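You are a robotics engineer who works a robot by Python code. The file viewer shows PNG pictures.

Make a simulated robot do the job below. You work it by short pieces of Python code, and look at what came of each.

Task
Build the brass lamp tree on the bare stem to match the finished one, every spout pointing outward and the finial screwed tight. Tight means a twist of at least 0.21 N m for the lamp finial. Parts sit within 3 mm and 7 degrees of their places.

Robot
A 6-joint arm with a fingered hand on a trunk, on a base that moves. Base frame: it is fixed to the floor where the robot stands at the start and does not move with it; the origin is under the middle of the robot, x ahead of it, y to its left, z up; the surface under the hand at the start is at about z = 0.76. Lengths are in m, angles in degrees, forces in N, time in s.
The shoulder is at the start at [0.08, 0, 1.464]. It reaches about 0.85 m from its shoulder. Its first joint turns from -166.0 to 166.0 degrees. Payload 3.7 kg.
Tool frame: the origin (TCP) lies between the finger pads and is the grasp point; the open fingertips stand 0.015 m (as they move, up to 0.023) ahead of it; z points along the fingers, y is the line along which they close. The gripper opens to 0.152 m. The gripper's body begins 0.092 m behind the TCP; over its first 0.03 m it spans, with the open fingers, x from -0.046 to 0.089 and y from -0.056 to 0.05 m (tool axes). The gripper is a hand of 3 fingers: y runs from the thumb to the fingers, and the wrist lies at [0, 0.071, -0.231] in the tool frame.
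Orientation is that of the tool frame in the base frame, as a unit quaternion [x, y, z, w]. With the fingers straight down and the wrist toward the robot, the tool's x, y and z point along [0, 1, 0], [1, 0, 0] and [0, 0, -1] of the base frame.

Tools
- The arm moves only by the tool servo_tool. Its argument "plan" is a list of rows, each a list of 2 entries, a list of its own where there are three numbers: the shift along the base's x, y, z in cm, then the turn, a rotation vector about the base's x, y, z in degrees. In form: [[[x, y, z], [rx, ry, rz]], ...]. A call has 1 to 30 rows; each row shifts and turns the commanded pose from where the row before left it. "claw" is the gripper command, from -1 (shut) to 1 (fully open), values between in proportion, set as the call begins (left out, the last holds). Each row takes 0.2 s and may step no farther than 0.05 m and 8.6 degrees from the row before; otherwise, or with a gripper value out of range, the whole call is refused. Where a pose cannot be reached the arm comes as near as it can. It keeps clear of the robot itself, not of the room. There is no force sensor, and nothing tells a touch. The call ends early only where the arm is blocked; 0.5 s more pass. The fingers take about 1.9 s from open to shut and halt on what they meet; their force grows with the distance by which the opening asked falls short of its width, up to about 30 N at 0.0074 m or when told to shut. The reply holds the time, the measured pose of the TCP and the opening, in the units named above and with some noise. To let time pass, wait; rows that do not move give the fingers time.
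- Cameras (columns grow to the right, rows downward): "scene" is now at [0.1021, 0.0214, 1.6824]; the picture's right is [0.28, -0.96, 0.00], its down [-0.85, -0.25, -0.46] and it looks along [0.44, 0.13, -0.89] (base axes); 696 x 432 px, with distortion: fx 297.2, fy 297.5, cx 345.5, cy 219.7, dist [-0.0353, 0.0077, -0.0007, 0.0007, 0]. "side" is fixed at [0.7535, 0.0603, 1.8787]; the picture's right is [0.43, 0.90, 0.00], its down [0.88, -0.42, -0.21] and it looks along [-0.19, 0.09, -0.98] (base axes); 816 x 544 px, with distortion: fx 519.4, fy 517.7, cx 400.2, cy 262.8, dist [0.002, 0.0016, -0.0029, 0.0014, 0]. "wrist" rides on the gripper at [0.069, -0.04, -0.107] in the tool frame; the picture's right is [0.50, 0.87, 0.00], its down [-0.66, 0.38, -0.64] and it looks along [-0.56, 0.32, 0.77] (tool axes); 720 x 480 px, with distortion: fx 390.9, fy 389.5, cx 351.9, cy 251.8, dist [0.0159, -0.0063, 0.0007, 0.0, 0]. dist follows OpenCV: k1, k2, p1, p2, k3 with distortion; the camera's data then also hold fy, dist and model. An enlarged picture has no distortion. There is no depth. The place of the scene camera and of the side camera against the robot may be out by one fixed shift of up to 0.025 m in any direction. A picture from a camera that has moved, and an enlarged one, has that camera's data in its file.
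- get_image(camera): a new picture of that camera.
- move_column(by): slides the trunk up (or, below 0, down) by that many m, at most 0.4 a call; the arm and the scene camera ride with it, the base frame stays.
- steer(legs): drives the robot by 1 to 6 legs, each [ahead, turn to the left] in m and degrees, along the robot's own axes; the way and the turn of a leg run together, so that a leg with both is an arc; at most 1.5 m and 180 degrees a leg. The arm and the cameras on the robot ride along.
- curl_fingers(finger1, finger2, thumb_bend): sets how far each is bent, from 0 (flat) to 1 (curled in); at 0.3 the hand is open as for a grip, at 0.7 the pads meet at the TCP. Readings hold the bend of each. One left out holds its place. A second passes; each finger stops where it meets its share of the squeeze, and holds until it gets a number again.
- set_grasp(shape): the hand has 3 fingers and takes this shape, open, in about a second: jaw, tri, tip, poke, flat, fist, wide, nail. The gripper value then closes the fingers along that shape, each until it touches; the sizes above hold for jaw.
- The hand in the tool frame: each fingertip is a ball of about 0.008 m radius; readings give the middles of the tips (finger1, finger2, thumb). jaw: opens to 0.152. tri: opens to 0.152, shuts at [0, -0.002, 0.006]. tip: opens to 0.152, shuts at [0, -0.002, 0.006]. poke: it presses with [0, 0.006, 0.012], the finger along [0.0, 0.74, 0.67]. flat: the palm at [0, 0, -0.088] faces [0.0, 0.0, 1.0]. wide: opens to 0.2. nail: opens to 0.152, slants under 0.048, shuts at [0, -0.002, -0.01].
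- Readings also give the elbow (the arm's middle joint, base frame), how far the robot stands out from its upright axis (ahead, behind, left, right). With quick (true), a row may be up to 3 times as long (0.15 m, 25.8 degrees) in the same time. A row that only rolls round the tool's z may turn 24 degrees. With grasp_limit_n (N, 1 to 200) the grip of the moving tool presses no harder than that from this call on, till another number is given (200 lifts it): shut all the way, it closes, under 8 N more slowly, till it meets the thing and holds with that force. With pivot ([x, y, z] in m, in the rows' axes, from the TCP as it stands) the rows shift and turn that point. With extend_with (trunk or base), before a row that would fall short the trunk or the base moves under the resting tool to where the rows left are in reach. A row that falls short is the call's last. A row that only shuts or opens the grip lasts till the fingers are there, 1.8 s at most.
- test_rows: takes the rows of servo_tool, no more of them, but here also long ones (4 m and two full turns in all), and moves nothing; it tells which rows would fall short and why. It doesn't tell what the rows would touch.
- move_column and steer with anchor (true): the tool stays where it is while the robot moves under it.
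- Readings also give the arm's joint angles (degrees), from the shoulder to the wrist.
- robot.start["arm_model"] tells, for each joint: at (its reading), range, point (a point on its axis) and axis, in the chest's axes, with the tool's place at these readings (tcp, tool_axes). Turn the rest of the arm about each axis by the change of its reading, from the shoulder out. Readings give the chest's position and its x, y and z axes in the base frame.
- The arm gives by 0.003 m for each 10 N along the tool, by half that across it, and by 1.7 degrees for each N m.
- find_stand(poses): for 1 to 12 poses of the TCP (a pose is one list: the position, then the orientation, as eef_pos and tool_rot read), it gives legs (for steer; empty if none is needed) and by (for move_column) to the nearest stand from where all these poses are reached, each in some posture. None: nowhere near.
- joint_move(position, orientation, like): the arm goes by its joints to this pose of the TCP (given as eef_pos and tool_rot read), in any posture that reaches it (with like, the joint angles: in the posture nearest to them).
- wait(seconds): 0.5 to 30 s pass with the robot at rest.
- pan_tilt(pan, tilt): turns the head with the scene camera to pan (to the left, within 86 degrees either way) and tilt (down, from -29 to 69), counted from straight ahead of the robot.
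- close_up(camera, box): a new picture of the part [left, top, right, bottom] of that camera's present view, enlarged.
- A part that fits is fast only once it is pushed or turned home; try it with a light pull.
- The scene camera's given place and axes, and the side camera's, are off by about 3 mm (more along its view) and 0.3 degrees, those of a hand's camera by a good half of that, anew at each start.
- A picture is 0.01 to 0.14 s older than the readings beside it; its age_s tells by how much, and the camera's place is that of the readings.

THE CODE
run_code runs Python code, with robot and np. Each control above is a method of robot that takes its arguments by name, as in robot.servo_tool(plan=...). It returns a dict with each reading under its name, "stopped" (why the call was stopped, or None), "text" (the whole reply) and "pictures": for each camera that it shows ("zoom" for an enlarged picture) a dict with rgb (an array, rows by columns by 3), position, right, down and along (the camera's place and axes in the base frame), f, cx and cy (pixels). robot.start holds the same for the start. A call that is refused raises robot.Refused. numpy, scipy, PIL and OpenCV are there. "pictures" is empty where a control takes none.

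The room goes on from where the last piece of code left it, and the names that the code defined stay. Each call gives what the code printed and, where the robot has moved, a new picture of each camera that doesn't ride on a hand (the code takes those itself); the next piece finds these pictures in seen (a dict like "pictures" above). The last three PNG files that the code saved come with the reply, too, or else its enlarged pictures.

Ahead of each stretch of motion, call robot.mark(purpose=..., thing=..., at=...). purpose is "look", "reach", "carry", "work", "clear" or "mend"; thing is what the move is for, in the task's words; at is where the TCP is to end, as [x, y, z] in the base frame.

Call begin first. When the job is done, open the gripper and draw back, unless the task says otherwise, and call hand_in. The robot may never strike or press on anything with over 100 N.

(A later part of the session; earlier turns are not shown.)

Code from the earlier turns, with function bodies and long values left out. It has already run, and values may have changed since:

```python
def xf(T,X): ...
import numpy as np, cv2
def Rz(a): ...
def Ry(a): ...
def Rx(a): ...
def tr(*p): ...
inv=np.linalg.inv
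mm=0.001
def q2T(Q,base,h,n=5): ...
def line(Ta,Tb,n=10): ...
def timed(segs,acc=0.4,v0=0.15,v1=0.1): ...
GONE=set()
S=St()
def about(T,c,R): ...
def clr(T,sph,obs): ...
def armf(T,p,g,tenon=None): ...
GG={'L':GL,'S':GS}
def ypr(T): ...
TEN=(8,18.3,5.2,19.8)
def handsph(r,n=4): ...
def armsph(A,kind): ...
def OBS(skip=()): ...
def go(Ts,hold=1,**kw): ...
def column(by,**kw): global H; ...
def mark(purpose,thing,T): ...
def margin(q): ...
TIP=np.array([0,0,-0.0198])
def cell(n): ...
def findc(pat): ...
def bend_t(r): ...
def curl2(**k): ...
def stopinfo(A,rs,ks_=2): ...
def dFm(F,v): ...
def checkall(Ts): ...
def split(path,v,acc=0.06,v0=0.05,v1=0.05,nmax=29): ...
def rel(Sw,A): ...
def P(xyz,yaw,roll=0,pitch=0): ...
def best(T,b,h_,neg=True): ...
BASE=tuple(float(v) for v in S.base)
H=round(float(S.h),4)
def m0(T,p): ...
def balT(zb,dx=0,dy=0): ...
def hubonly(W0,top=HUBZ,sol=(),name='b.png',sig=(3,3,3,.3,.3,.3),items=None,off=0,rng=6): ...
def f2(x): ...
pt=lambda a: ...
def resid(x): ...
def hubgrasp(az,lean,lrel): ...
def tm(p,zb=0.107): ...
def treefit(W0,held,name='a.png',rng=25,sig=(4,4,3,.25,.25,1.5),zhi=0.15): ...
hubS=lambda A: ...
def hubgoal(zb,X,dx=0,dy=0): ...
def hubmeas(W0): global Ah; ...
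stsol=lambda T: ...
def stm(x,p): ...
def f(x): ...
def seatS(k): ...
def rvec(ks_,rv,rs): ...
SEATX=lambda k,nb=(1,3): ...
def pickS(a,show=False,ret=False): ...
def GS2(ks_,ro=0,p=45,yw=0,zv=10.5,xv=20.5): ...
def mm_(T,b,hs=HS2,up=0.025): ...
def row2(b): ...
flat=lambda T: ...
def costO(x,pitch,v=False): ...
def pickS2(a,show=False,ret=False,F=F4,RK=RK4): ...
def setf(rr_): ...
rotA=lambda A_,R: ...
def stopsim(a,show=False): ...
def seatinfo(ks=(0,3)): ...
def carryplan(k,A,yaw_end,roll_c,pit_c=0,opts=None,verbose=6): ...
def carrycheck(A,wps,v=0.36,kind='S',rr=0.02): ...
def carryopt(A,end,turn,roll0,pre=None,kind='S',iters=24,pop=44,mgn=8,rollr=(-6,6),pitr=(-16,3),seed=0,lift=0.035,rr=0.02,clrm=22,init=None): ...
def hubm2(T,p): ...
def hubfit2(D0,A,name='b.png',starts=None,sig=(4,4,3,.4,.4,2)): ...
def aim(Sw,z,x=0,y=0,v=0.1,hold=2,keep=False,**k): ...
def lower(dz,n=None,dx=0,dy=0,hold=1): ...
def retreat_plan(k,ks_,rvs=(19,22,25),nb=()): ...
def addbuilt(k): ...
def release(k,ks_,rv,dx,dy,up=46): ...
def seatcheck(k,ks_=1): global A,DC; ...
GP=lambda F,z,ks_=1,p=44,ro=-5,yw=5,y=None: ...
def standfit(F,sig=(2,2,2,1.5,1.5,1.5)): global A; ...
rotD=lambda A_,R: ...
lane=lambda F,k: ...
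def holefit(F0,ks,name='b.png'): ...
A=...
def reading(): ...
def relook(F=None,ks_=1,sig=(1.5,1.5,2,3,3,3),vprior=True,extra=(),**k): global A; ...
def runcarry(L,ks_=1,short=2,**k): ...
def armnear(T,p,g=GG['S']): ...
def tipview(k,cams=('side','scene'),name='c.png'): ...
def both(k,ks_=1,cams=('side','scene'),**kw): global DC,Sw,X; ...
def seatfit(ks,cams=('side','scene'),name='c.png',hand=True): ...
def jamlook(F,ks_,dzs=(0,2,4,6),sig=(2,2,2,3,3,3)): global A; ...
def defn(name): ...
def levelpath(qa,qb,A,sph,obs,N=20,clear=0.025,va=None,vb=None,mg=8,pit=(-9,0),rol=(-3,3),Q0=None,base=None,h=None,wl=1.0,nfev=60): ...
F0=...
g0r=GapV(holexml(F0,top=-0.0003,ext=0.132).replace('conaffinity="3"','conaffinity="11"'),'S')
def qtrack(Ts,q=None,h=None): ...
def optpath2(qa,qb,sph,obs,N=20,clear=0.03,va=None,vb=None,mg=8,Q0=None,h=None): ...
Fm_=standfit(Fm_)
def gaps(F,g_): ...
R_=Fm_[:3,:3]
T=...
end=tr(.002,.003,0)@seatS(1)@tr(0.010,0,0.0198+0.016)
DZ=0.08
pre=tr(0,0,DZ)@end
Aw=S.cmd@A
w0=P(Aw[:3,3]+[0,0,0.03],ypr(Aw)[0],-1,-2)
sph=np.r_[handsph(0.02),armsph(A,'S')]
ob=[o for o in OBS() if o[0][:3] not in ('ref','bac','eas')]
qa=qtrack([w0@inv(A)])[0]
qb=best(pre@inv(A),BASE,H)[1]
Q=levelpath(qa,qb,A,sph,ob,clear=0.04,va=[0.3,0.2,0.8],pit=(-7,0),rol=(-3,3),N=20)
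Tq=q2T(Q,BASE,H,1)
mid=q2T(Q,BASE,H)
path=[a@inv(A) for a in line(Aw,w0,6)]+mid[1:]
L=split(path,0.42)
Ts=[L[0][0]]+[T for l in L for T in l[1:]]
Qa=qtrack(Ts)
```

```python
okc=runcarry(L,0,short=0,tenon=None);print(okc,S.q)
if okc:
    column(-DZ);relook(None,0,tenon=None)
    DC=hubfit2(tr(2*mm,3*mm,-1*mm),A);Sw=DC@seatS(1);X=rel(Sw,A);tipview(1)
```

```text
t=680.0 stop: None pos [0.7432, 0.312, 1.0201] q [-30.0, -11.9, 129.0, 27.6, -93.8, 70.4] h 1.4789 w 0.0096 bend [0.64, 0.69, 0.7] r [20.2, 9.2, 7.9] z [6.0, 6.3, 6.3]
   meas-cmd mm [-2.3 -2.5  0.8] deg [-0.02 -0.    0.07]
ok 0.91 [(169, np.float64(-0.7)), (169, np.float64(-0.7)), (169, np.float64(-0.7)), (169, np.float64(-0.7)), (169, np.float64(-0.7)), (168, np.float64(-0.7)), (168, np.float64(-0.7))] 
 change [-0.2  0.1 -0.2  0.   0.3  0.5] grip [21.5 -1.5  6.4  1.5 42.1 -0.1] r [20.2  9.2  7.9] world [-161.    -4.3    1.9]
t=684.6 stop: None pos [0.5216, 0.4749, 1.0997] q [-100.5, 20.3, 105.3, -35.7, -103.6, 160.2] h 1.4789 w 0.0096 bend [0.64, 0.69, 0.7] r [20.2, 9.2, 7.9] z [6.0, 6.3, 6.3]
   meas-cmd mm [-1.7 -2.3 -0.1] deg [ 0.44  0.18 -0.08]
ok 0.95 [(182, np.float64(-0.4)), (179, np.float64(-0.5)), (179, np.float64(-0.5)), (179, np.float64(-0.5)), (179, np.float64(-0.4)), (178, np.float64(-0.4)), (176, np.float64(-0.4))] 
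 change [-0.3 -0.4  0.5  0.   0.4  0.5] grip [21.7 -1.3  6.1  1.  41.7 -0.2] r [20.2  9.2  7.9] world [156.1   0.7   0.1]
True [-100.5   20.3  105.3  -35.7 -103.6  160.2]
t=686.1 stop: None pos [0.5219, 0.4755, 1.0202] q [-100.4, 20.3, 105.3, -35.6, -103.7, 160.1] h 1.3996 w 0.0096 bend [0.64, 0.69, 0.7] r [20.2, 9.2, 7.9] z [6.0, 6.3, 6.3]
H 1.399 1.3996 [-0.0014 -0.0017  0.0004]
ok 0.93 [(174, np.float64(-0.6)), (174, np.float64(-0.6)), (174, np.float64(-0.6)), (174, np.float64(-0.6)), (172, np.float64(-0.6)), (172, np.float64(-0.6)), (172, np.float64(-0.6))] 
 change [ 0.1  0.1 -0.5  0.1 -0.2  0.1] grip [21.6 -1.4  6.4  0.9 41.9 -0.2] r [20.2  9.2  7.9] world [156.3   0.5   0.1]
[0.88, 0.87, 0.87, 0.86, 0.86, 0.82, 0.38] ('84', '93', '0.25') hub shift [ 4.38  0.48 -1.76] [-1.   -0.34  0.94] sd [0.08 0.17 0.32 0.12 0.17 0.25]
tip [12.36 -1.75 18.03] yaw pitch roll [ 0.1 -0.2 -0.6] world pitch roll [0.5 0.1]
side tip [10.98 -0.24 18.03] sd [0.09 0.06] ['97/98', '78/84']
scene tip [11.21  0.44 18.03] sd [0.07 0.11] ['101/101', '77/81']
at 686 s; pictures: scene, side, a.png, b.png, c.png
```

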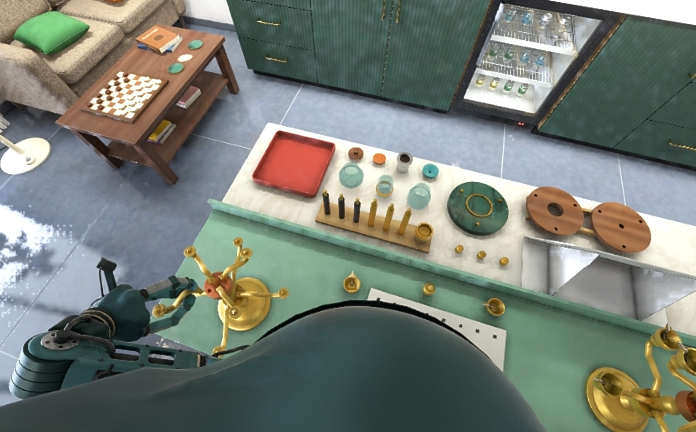

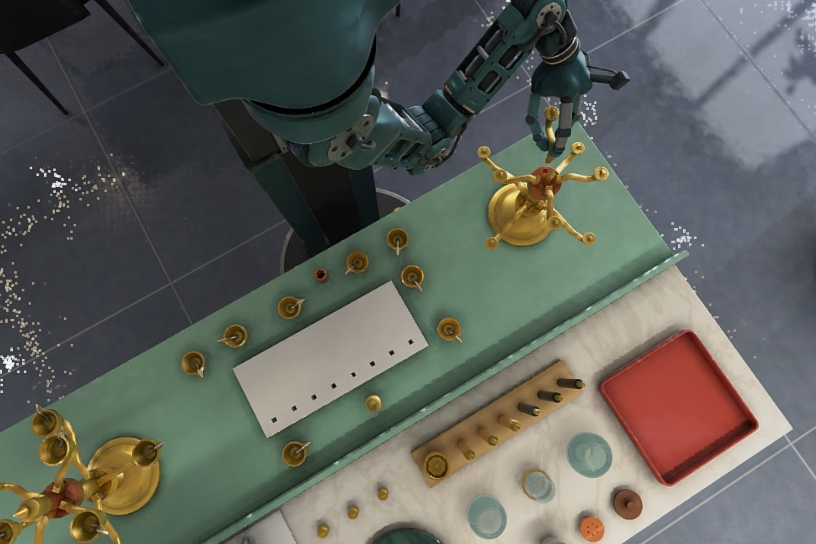

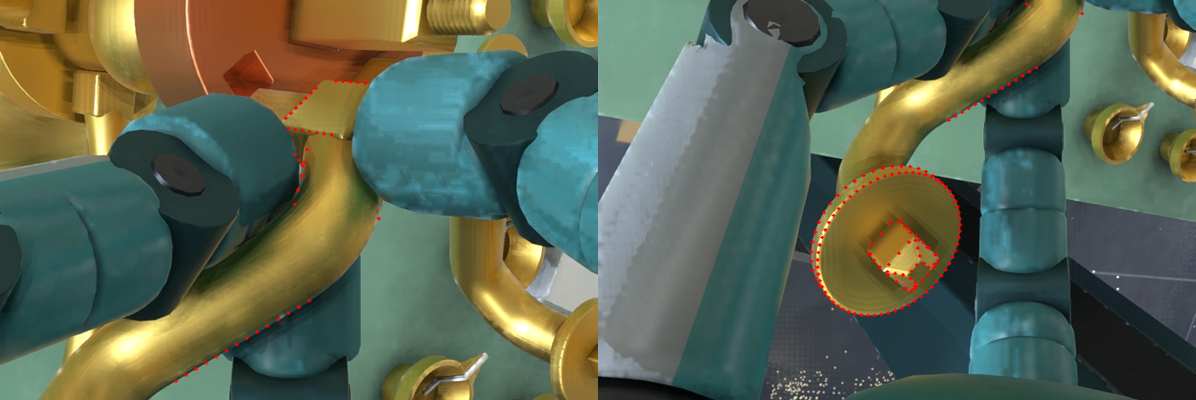

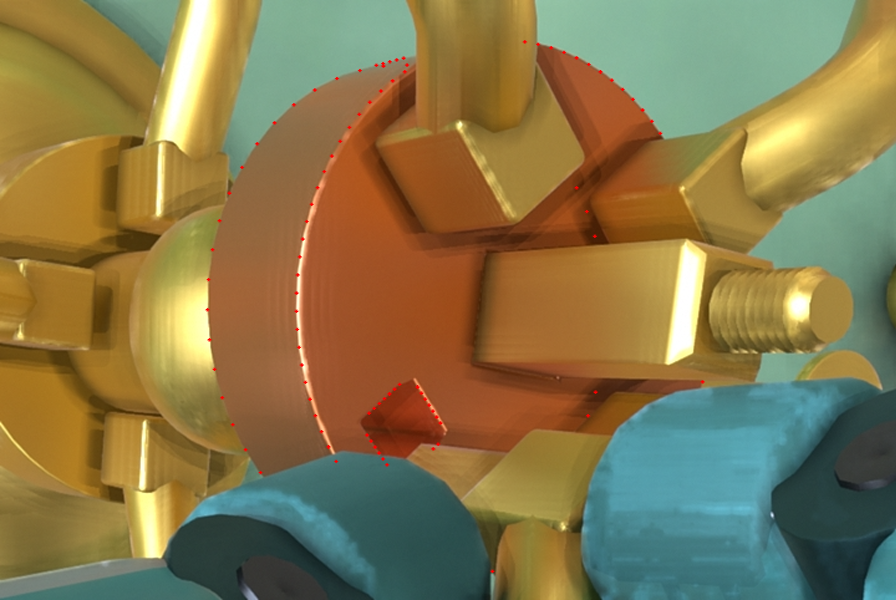

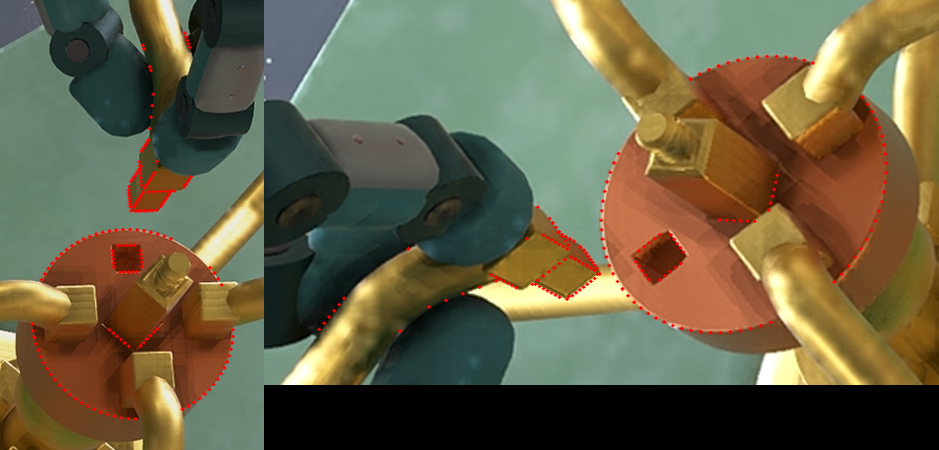

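```python
aim(Sw,5,x=0.9,y=-1.0,v=0.14)
both(1,0,tenon=None)
```

```text
margin 12 (array([ 0.0103, -0.0051, -0.013 ]), array([-0.6835,  0.0487, -0.121 ]))
t=687.4 stop: None pos [0.5308, 0.4702, 1.0085] q [-98.9, 18.7, 104.9, -34.5, -102.0, 160.0] h 1.3996 w 0.0096 bend [0.64, 0.69, 0.7] r [20.2, 9.2, 7.9] z [6.0, 6.3, 6.3]
   meas-cmd mm [-2.9 -1.9  1.7] deg [0.24 0.21 0.09]
ok 0.94 [(178, np.float64(-0.6)), (178, np.float64(-0.6)), (178, np.float64(-0.6)), (178, np.float64(-0.6)), (178, np.float64(-0.6)), (176, np.float64(-0.6)), (176, np.float64(-0.6))] 
 change [ 0. -0. -0.  0.  0.  0.] grip [21.6 -1.4  6.5  0.8 41.9 -0.2] r [20.2  9.2  7.9] world [156.2   0.7   0.8]
[0.84, 0.84, 0.84, 0.84, 0.84] ('55', '64', '0.22') hub shift [ 3.94  0.35 -1.1 ] [-0.85 -0.53  0.97] sd [0.09 0.21 0.37 0.12 0.21 0.37]
tip [ 0.56 -1.35  4.36] yaw pitch roll [ 0.  -0.1  0.2] world pitch roll [0.7 0.8]
side tip [-0.54  0.18  4.36] sd [0.1  0.07] ['80/85', '74/80']
scene tip [-0.87  0.5   4.36] sd [0.09 0.11] ['84/88', '79/82']
at 687 s; pictures: scene, side, a.png, b.png, c.png
```

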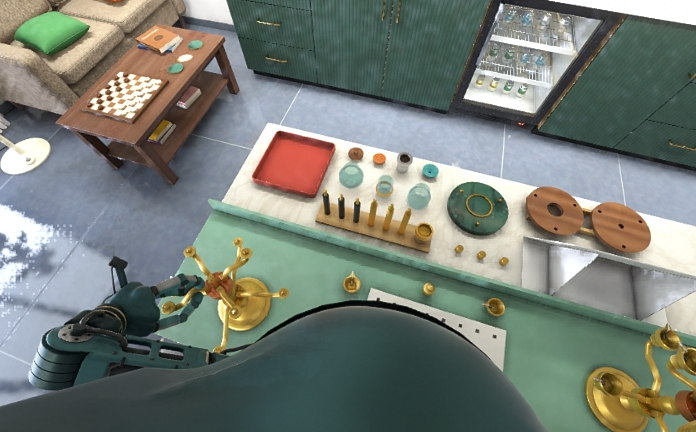

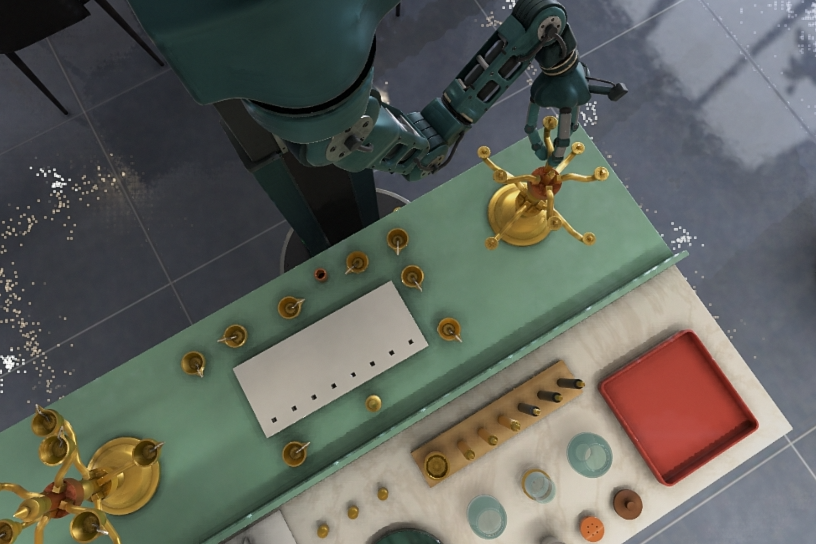

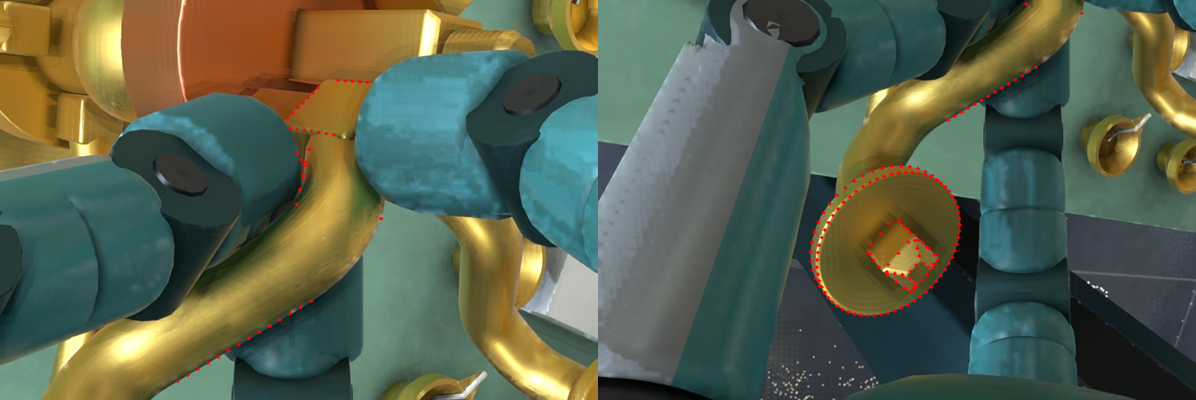

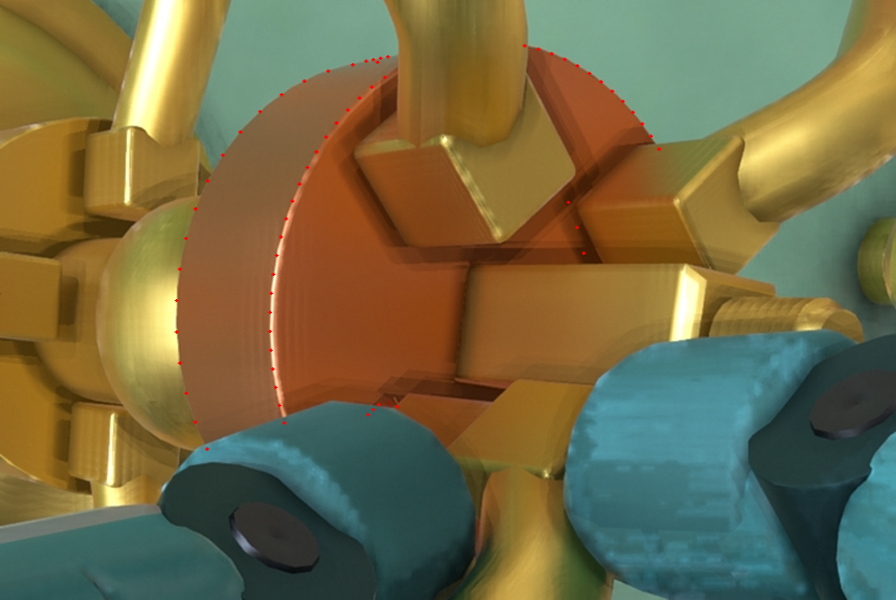

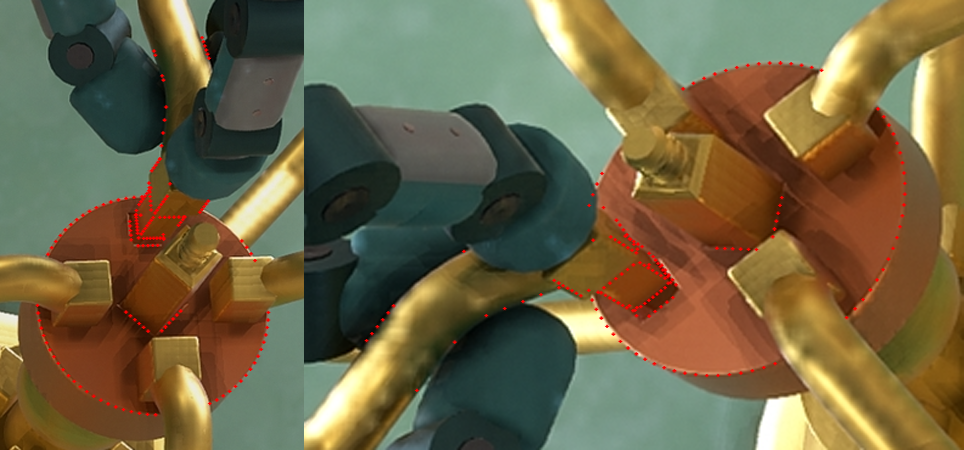

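```python
r=lower(7,dx=0.2,dy=0.2)
both(1,0,tenon=None)
```

```text
t=688.7 stop: None pos [0.5309, 0.4698, 1.0001] q [-99.2, 18.1, 104.0, -34.4, -100.9, 161.1] h 1.3996 w 0.0118 bend [0.63, 0.69, 0.69] r [20.7, 9.0, 9.7] z [7.5, 7.0, 6.2]
   meas-cmd mm [-2.6 -2.1  0.3] deg [0.46 0.23 0.16]
ok 0.93 [(178, np.float64(-0.9)), (178, np.float64(-0.9)), (178, np.float64(-0.9)), (178, np.float64(-0.9)), (177, np.float64(-0.9)), (176, np.float64(-0.9)), (171, np.float64(-0.7))] 
 change [-1.4 -0.5 -0.4 -0.4  2.9  0.1] grip [22.6 -1.   8.   0.7 39.   0.2] r [20.7  9.   9.7] world [156.3   3.6   0.4]
[0.89, 0.89, 0.86, 0.86, 0.38] ('64', '70', '0.24') hub shift [ 6.65  0.58 -0.97] [-0.81 -0.36  0.93] sd [0.09 0.2  0.34 0.12 0.2  0.28]
tip [ 0.79 -0.52 -3.18] yaw pitch roll [ 0.2  2.9 -0.2] world pitch roll [3.6 0.4]
side tip [-0.32  0.65 -3.18] sd [0.14 0.07] ['81/82', '57/66']
scene tip [ 0.79 -0.52 -3.18] sd [9. 9.] ['78/81']
Traceback (most recent call last):
  File "code729", line 2, in <module>
    both(1,0,tenon=None)
    ~~~~^^^^^^^^^^^^^^^^
  File "code671", line 21, in both
    relook(None,ks_,**kw);DC=hubfit2(DC,A,starts=[((0,0,0),0),((1.5,0,0),0),((-1.5,0,0),0),((0,1.5,0),0),((0,-1.5,0),0)],sig=(4,4,3,.4,.4,0.5));Sw=DC@seatS(k);X=rel(Sw,A);tipview(k,cams)
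                                                                                                                                                                           ~~~~~~~^^^^^^^^
  File "code671", line 17, in tipview
    ims.append(over(z,np.r_[mf(pose(y),z)[0],mh(sh@Ht,z)[0]],size=450,pad=30))
                            ~~^^^^^^^^^^^
IndexError: boolean index did not match indexed array along axis 0; size of axis is 188 but size of corresponding boolean axis is 189
at 689 s; pictures: scene, side, a.png, b.png
```

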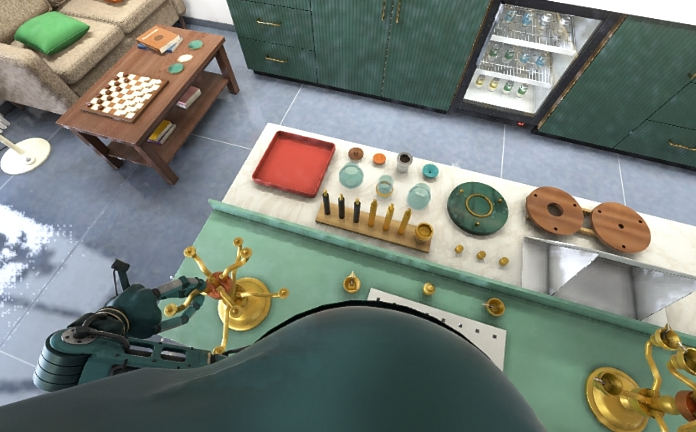

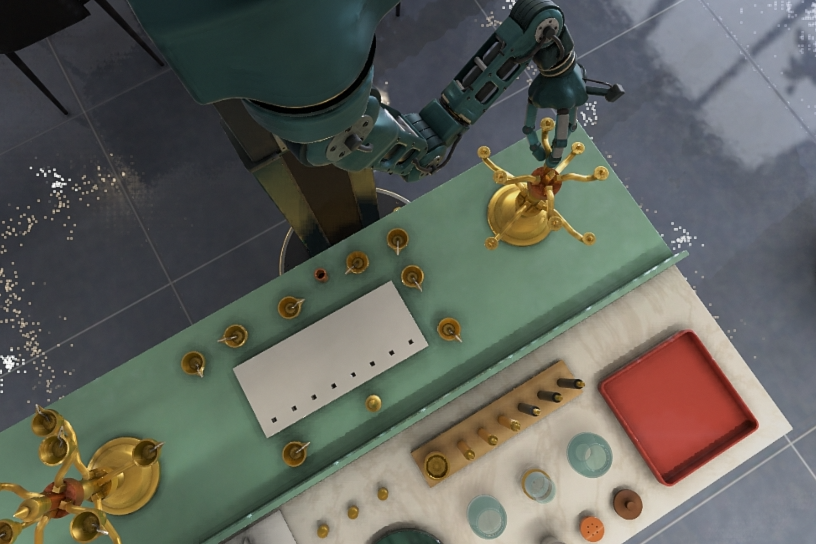

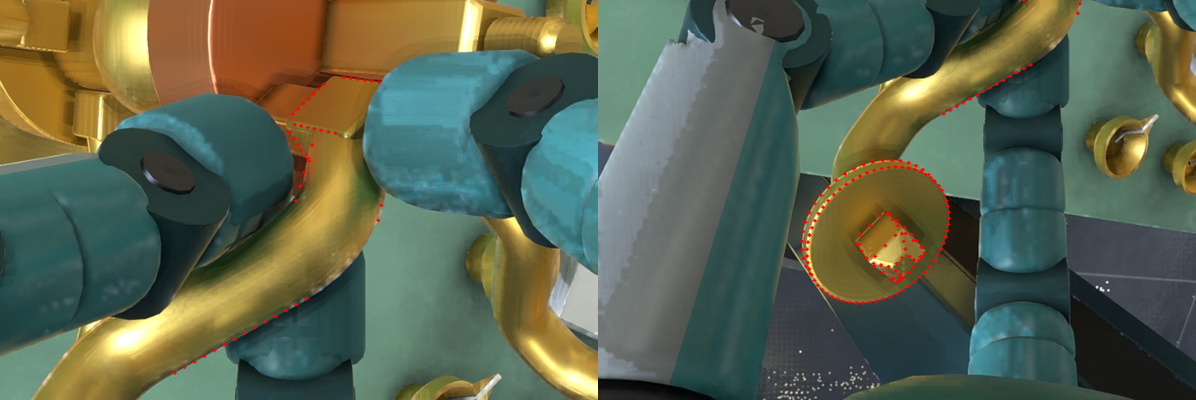

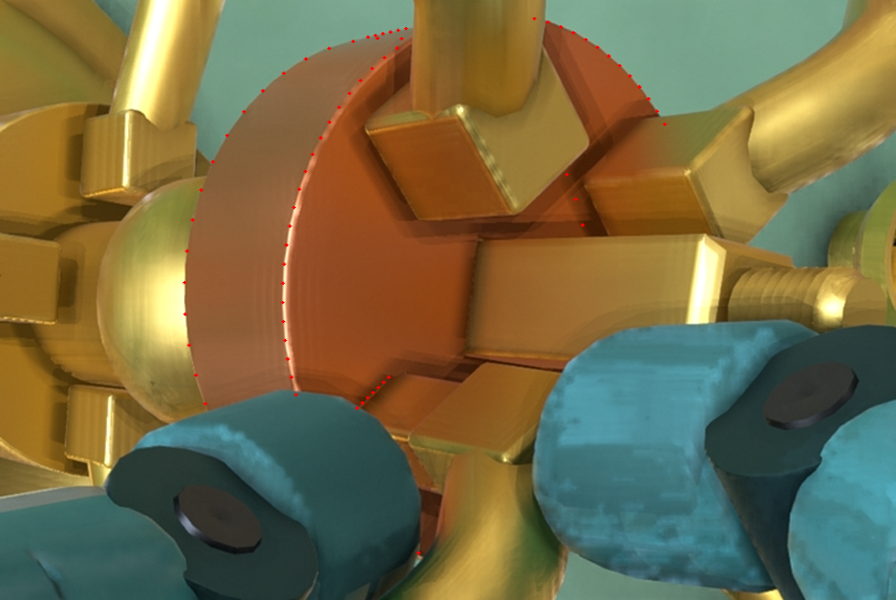

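```python
def armnear(T,p,g=GG['S']):
    X_,D_=armf(T,p,g,TEN)[:2];k_=np.round(xf(inv(T),X_)[:,0],5)<0.03517;return X_[k_],D_[k_]
r=lower(11,dx=-1.0,dy=-0.1)
both(1,0,tenon=None,cams=('side',))
```

```text
t=689.8 stop: None pos [0.5321, 0.4699, 0.9893] q [-98.8, 17.3, 102.7, -34.1, -99.1, 162.0] h 1.3996 w 0.0109 bend [0.63, 0.7, 0.7] r [20.7, 8.1, 8.4] z [7.5, 5.9, 7.3]
   meas-cmd mm [-2.4 -1.6  0.5] deg [0.24 0.32 0.07]
ok 0.93 [(176, np.float64(-0.6)), (176, np.float64(-0.6)), (176, np.float64(-0.6)), (176, np.float64(-0.6)), (176, np.float64(-0.6)), (176, np.float64(-0.6)), (174, np.float64(-0.6))] 
 change [ 1.  -0.4  0.4  0.7 -3.2  0.7] grip [22.  -0.8  6.4  0.1 42.2 -0.6] r [20.7  8.1  8.4] world [156.9   0.4   1.1]
[0.94, 0.92, 0.92, 0.91, 0.91] ('62', '64', '0.27') hub shift [ 5.48  0.99 -2.02] [ 0.35 -0.94  0.56] sd [0.06 0.13 0.2  0.12 0.18 0.27]
tip [  0.66  -0.41 -12.82] yaw pitch roll [ 1.2 -0.3  1.8] world pitch roll [0.4 1.1]
side tip [ -0.69   1.93 -12.82] sd [0.17 0.09] ['74/80', '36/41']
at 690 s; pictures: scene, side, a.png, b.png, c.png
```

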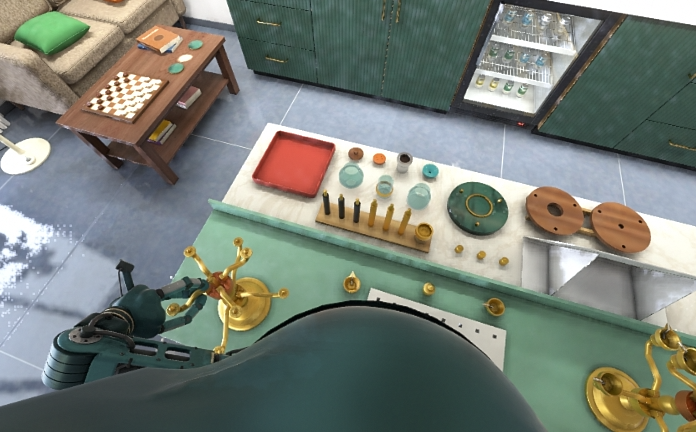

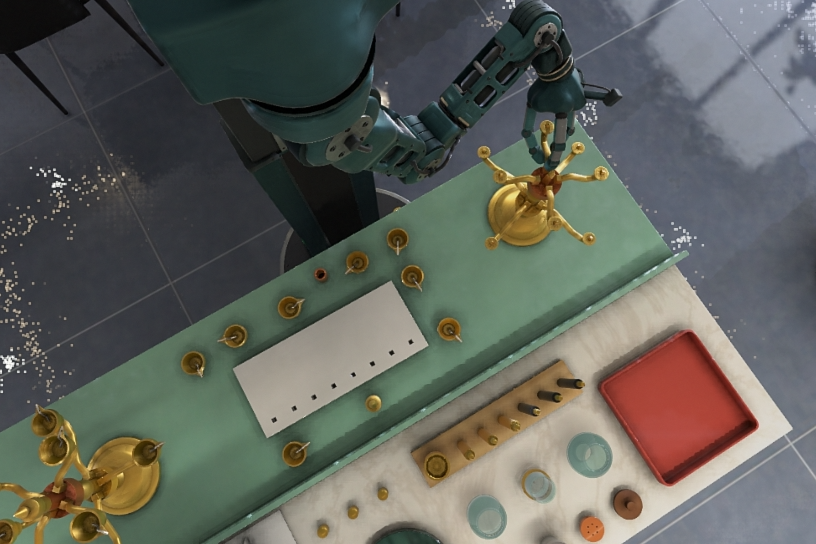

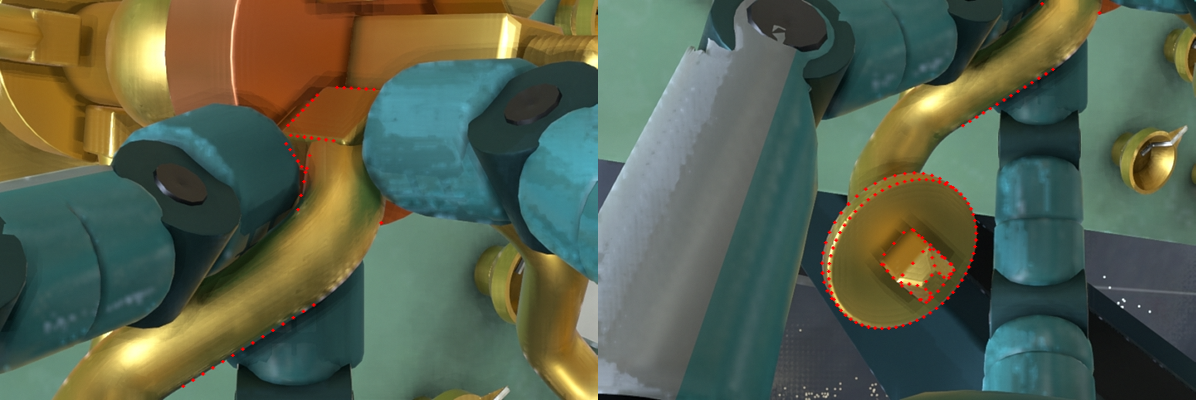

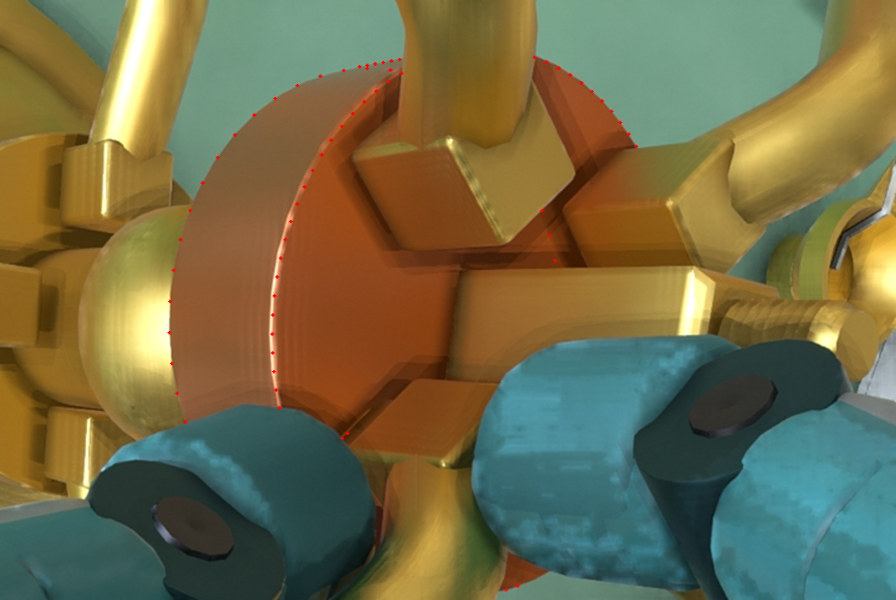

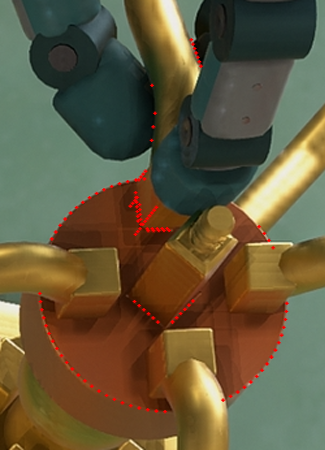

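```python
r=lower(6.5)
both(1,0,tenon=None,cams=('side',))
rp=retreat_plan(1,0,rvs=(22,25),nb=(1,3))
```

```text
t=690.6 stop: None pos [0.5321, 0.4697, 0.9843] q [-99.0, 16.9, 102.0, -34.1, -98.1, 162.7] h 1.3996 w 0.0117 bend [0.63, 0.7, 0.7] r [20.6, 8.1, 9.3] z [7.1, 5.9, 5.6]
   meas-cmd mm [-2.5 -1.8  2. ] deg [0.36 0.11 0.15]
ok 0.94 [(182, np.float64(-0.8)), (182, np.float64(-0.8)), (182, np.float64(-0.8)), (182, np.float64(-0.8)), (182, np.float64(-0.8)), (182, np.float64(-0.8)), (182, np.float64(-0.8))] 
 change [-0.1  0.2  0.6 -0.5 -0.6 -1. ] grip [22.2 -0.7  5.6  1.1 42.9 -0. ] r [20.6  8.1  9.3] world [155.9  -0.2   0.6]
[0.91, 0.9, 0.88, 0.88, 0.88] ('60', '64', '0.25') hub shift [ 5.36  0.92 -2.57] [ 0.23 -0.77  0.56] sd [0.05 0.11 0.16 0.13 0.17 0.5 ]
tip [  0.69  -0.54 -18.24] yaw pitch roll [ 0.2 -0.8  1.1] world pitch roll [-0.2  0.6]
side tip [ -0.31   0.33 -18.24] sd [0.13 0.09] ['76/80', '27/37']
(0.1, np.float64(4.711111111111111), 25, 0.15, 0, {'part': 0.1, 'ns': 3.7, 'ns2': 7.2})
(0.1, np.float64(4.711111111111111), 25, 0.15, 0.12, {'part': 0.1, 'ns': 3.7, 'ns2': 7.2})
(0.1, np.float64(4.611111111111111), 25, 0.15, -0.12, {'part': 0.1, 'ns': 3.8, 'ns2': 7.2})
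(0.1, np.float64(4.444444444444445), 22, 0.15, 0, {'part': 0.1, 'ns': 3.7, 'ns2': 7.2})
at 691 s; pictures: scene, side, a.png, b.png, c.png
```

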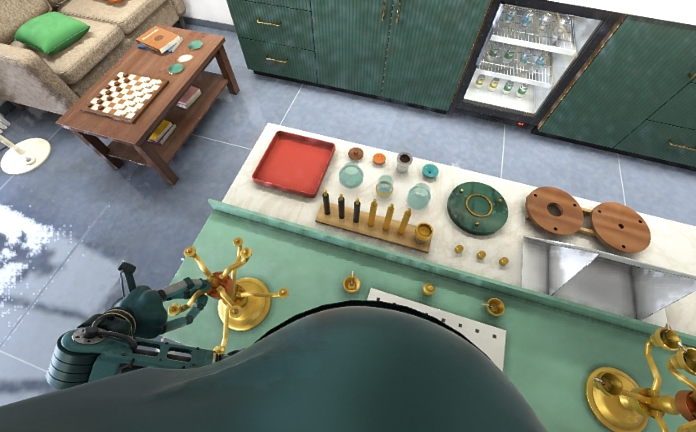

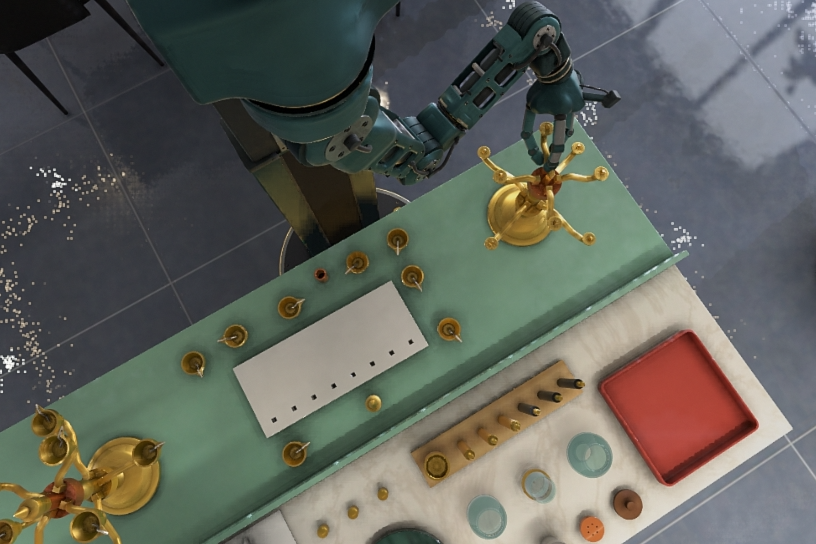

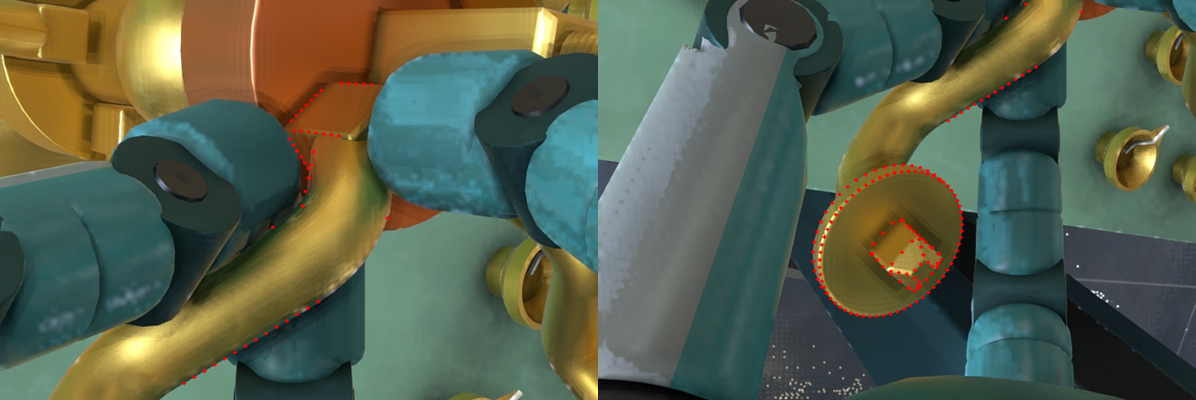

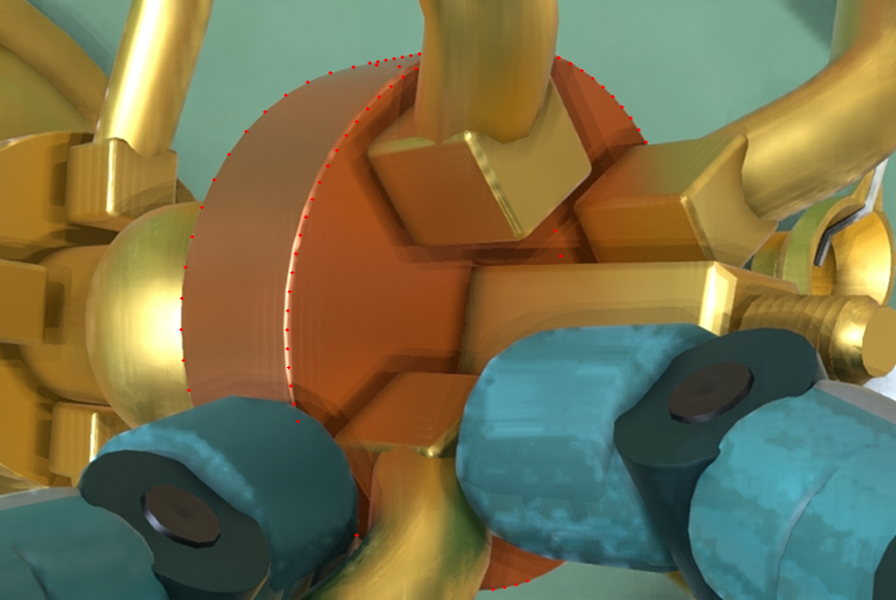

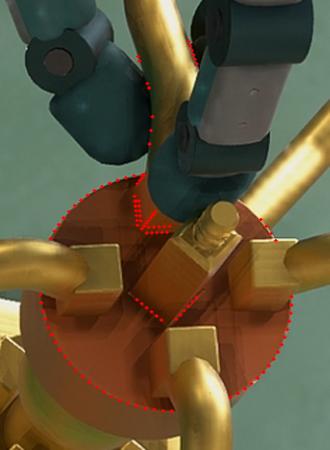

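```python
ok=release(1,0,25,0.3,0.0);print(ok)
if ok: addbuilt(1);seatcheck(1,0)
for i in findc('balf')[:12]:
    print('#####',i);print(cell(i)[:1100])
```

```text
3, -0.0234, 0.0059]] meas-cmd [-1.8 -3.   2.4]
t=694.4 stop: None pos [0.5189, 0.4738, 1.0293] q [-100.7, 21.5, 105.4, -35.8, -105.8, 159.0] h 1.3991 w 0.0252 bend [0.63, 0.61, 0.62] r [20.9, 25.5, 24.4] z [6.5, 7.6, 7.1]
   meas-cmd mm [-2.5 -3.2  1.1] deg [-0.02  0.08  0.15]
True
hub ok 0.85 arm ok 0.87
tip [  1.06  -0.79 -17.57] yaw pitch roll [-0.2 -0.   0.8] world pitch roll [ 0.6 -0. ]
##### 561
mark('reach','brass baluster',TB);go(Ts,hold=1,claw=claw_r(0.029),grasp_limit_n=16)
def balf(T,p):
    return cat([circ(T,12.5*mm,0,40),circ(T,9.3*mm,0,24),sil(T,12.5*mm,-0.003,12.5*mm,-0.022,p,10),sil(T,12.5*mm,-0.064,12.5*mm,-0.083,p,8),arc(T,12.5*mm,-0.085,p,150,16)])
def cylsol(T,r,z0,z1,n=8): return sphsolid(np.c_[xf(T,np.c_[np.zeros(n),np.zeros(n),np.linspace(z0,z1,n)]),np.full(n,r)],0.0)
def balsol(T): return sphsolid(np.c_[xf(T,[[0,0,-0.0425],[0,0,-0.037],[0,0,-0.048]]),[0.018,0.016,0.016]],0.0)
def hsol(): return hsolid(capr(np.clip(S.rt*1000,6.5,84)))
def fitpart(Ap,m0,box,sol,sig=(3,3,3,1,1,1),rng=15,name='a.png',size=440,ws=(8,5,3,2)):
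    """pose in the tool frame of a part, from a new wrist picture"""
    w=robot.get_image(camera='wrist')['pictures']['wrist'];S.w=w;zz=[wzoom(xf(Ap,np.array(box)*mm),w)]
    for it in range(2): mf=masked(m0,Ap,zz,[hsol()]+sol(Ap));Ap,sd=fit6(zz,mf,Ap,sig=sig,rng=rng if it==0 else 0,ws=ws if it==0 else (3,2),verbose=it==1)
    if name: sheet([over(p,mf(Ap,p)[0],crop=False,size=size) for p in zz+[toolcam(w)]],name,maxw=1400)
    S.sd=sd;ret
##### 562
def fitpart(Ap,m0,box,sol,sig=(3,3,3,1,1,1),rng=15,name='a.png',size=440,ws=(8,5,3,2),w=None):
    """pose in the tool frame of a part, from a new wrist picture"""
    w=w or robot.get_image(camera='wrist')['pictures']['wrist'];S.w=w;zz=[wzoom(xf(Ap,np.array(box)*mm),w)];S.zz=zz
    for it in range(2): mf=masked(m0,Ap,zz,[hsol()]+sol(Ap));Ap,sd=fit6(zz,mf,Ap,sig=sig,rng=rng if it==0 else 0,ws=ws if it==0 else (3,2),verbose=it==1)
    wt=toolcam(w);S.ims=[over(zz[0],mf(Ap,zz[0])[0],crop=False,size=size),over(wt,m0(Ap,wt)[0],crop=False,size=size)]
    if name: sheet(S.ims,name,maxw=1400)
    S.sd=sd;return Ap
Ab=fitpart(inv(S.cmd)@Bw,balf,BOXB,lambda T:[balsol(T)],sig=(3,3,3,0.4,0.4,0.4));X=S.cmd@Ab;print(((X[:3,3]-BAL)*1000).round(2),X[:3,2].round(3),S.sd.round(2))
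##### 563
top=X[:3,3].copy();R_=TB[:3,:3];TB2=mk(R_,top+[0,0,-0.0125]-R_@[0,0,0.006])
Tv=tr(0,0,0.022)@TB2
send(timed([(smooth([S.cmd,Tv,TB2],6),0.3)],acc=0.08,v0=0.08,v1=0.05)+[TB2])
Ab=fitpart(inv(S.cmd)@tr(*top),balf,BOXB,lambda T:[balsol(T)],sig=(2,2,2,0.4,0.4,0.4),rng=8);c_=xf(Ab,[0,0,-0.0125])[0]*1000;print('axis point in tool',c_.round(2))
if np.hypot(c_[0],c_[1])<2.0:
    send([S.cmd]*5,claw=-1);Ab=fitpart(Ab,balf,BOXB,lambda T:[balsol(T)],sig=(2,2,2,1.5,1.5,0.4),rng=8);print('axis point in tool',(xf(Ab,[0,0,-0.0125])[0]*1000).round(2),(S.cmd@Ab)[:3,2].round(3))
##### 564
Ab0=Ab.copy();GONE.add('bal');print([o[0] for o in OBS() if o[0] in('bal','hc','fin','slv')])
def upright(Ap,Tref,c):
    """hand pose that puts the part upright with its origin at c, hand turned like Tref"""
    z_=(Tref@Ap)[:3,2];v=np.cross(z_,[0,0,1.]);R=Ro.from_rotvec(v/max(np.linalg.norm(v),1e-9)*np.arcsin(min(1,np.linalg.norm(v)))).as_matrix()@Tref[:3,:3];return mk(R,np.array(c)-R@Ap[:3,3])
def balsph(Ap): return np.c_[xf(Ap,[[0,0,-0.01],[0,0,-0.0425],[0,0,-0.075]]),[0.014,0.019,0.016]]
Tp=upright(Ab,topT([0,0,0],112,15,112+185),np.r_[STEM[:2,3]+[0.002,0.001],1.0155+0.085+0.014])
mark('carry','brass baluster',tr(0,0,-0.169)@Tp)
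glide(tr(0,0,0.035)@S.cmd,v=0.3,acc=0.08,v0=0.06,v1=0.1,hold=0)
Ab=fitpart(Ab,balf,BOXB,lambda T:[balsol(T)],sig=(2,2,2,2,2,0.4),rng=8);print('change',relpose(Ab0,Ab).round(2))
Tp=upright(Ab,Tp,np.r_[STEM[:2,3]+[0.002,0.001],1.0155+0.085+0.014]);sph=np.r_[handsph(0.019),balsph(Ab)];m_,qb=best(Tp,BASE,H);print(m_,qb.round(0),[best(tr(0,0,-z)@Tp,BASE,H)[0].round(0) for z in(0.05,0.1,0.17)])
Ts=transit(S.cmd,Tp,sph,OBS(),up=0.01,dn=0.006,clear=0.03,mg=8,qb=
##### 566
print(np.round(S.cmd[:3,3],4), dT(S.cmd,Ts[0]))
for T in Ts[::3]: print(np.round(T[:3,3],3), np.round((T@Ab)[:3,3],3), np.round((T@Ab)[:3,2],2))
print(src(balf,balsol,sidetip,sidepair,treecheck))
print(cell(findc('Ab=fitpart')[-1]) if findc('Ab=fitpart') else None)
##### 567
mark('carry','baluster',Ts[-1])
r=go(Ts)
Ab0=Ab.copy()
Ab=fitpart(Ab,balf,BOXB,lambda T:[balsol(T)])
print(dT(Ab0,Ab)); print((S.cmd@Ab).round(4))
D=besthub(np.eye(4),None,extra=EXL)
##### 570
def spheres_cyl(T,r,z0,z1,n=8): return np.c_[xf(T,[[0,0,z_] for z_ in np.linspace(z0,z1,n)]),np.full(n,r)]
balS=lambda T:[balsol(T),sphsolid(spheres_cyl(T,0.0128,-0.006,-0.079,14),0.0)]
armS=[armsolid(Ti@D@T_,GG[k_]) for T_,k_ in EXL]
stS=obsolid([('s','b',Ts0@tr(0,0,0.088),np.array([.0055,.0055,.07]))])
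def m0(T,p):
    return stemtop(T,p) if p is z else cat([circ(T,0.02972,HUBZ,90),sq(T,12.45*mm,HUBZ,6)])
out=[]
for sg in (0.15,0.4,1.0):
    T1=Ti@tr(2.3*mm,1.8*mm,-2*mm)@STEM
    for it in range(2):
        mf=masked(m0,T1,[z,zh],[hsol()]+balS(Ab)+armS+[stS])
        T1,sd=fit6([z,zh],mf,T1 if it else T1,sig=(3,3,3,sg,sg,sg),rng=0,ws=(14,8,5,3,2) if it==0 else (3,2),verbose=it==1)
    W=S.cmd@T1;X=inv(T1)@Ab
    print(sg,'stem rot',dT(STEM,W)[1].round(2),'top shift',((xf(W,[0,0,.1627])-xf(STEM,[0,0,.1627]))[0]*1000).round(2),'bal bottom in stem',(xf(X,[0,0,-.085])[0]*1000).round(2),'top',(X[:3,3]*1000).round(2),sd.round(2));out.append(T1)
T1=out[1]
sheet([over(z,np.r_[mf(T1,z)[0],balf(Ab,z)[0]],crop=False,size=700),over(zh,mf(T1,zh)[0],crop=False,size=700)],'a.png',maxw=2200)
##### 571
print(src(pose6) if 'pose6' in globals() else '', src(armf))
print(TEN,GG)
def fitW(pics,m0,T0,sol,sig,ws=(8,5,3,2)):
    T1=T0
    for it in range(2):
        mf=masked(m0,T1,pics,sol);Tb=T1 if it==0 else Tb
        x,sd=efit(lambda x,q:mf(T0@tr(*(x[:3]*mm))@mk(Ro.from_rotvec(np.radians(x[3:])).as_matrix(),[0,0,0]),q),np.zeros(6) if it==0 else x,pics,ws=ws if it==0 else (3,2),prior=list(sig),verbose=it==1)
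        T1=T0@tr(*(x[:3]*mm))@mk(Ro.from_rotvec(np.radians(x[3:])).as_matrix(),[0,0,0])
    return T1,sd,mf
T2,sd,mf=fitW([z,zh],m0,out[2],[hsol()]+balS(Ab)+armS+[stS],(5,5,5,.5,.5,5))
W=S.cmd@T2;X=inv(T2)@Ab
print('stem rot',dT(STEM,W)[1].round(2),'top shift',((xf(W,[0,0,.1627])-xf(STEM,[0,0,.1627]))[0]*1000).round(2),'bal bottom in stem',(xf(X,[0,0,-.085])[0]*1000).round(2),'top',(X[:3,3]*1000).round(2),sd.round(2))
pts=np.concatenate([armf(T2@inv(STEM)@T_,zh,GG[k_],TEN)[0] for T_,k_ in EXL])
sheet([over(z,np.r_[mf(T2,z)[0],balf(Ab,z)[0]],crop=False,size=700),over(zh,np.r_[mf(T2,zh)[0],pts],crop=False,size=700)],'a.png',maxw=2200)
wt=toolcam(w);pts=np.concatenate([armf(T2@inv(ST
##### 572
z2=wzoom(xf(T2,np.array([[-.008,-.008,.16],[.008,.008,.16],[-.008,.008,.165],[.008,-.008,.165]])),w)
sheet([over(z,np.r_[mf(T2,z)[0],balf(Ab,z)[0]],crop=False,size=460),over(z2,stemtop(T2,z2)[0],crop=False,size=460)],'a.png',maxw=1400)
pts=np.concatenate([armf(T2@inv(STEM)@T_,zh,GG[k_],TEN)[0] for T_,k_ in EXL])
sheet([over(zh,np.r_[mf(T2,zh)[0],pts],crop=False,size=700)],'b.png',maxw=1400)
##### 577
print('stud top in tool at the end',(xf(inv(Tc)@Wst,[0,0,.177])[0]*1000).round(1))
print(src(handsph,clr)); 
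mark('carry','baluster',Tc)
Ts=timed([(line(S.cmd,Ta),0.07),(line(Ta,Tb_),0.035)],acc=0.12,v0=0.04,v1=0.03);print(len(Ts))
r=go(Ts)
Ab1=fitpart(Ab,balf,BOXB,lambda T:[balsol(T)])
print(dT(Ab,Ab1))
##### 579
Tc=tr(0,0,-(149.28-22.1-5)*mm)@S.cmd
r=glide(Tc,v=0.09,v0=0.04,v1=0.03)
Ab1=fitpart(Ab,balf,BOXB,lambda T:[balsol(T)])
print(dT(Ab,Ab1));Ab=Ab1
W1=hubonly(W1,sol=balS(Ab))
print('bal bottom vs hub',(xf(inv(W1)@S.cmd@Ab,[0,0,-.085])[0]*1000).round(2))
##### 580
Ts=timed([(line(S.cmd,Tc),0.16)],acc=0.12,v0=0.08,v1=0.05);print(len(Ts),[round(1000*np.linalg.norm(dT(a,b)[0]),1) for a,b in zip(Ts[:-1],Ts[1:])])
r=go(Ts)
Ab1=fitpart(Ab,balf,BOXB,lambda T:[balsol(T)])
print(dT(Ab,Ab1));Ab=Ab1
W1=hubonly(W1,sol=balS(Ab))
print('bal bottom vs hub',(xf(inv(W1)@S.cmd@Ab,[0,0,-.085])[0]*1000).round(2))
at 694 s; pictures: scene, side, b.png, a.png
```

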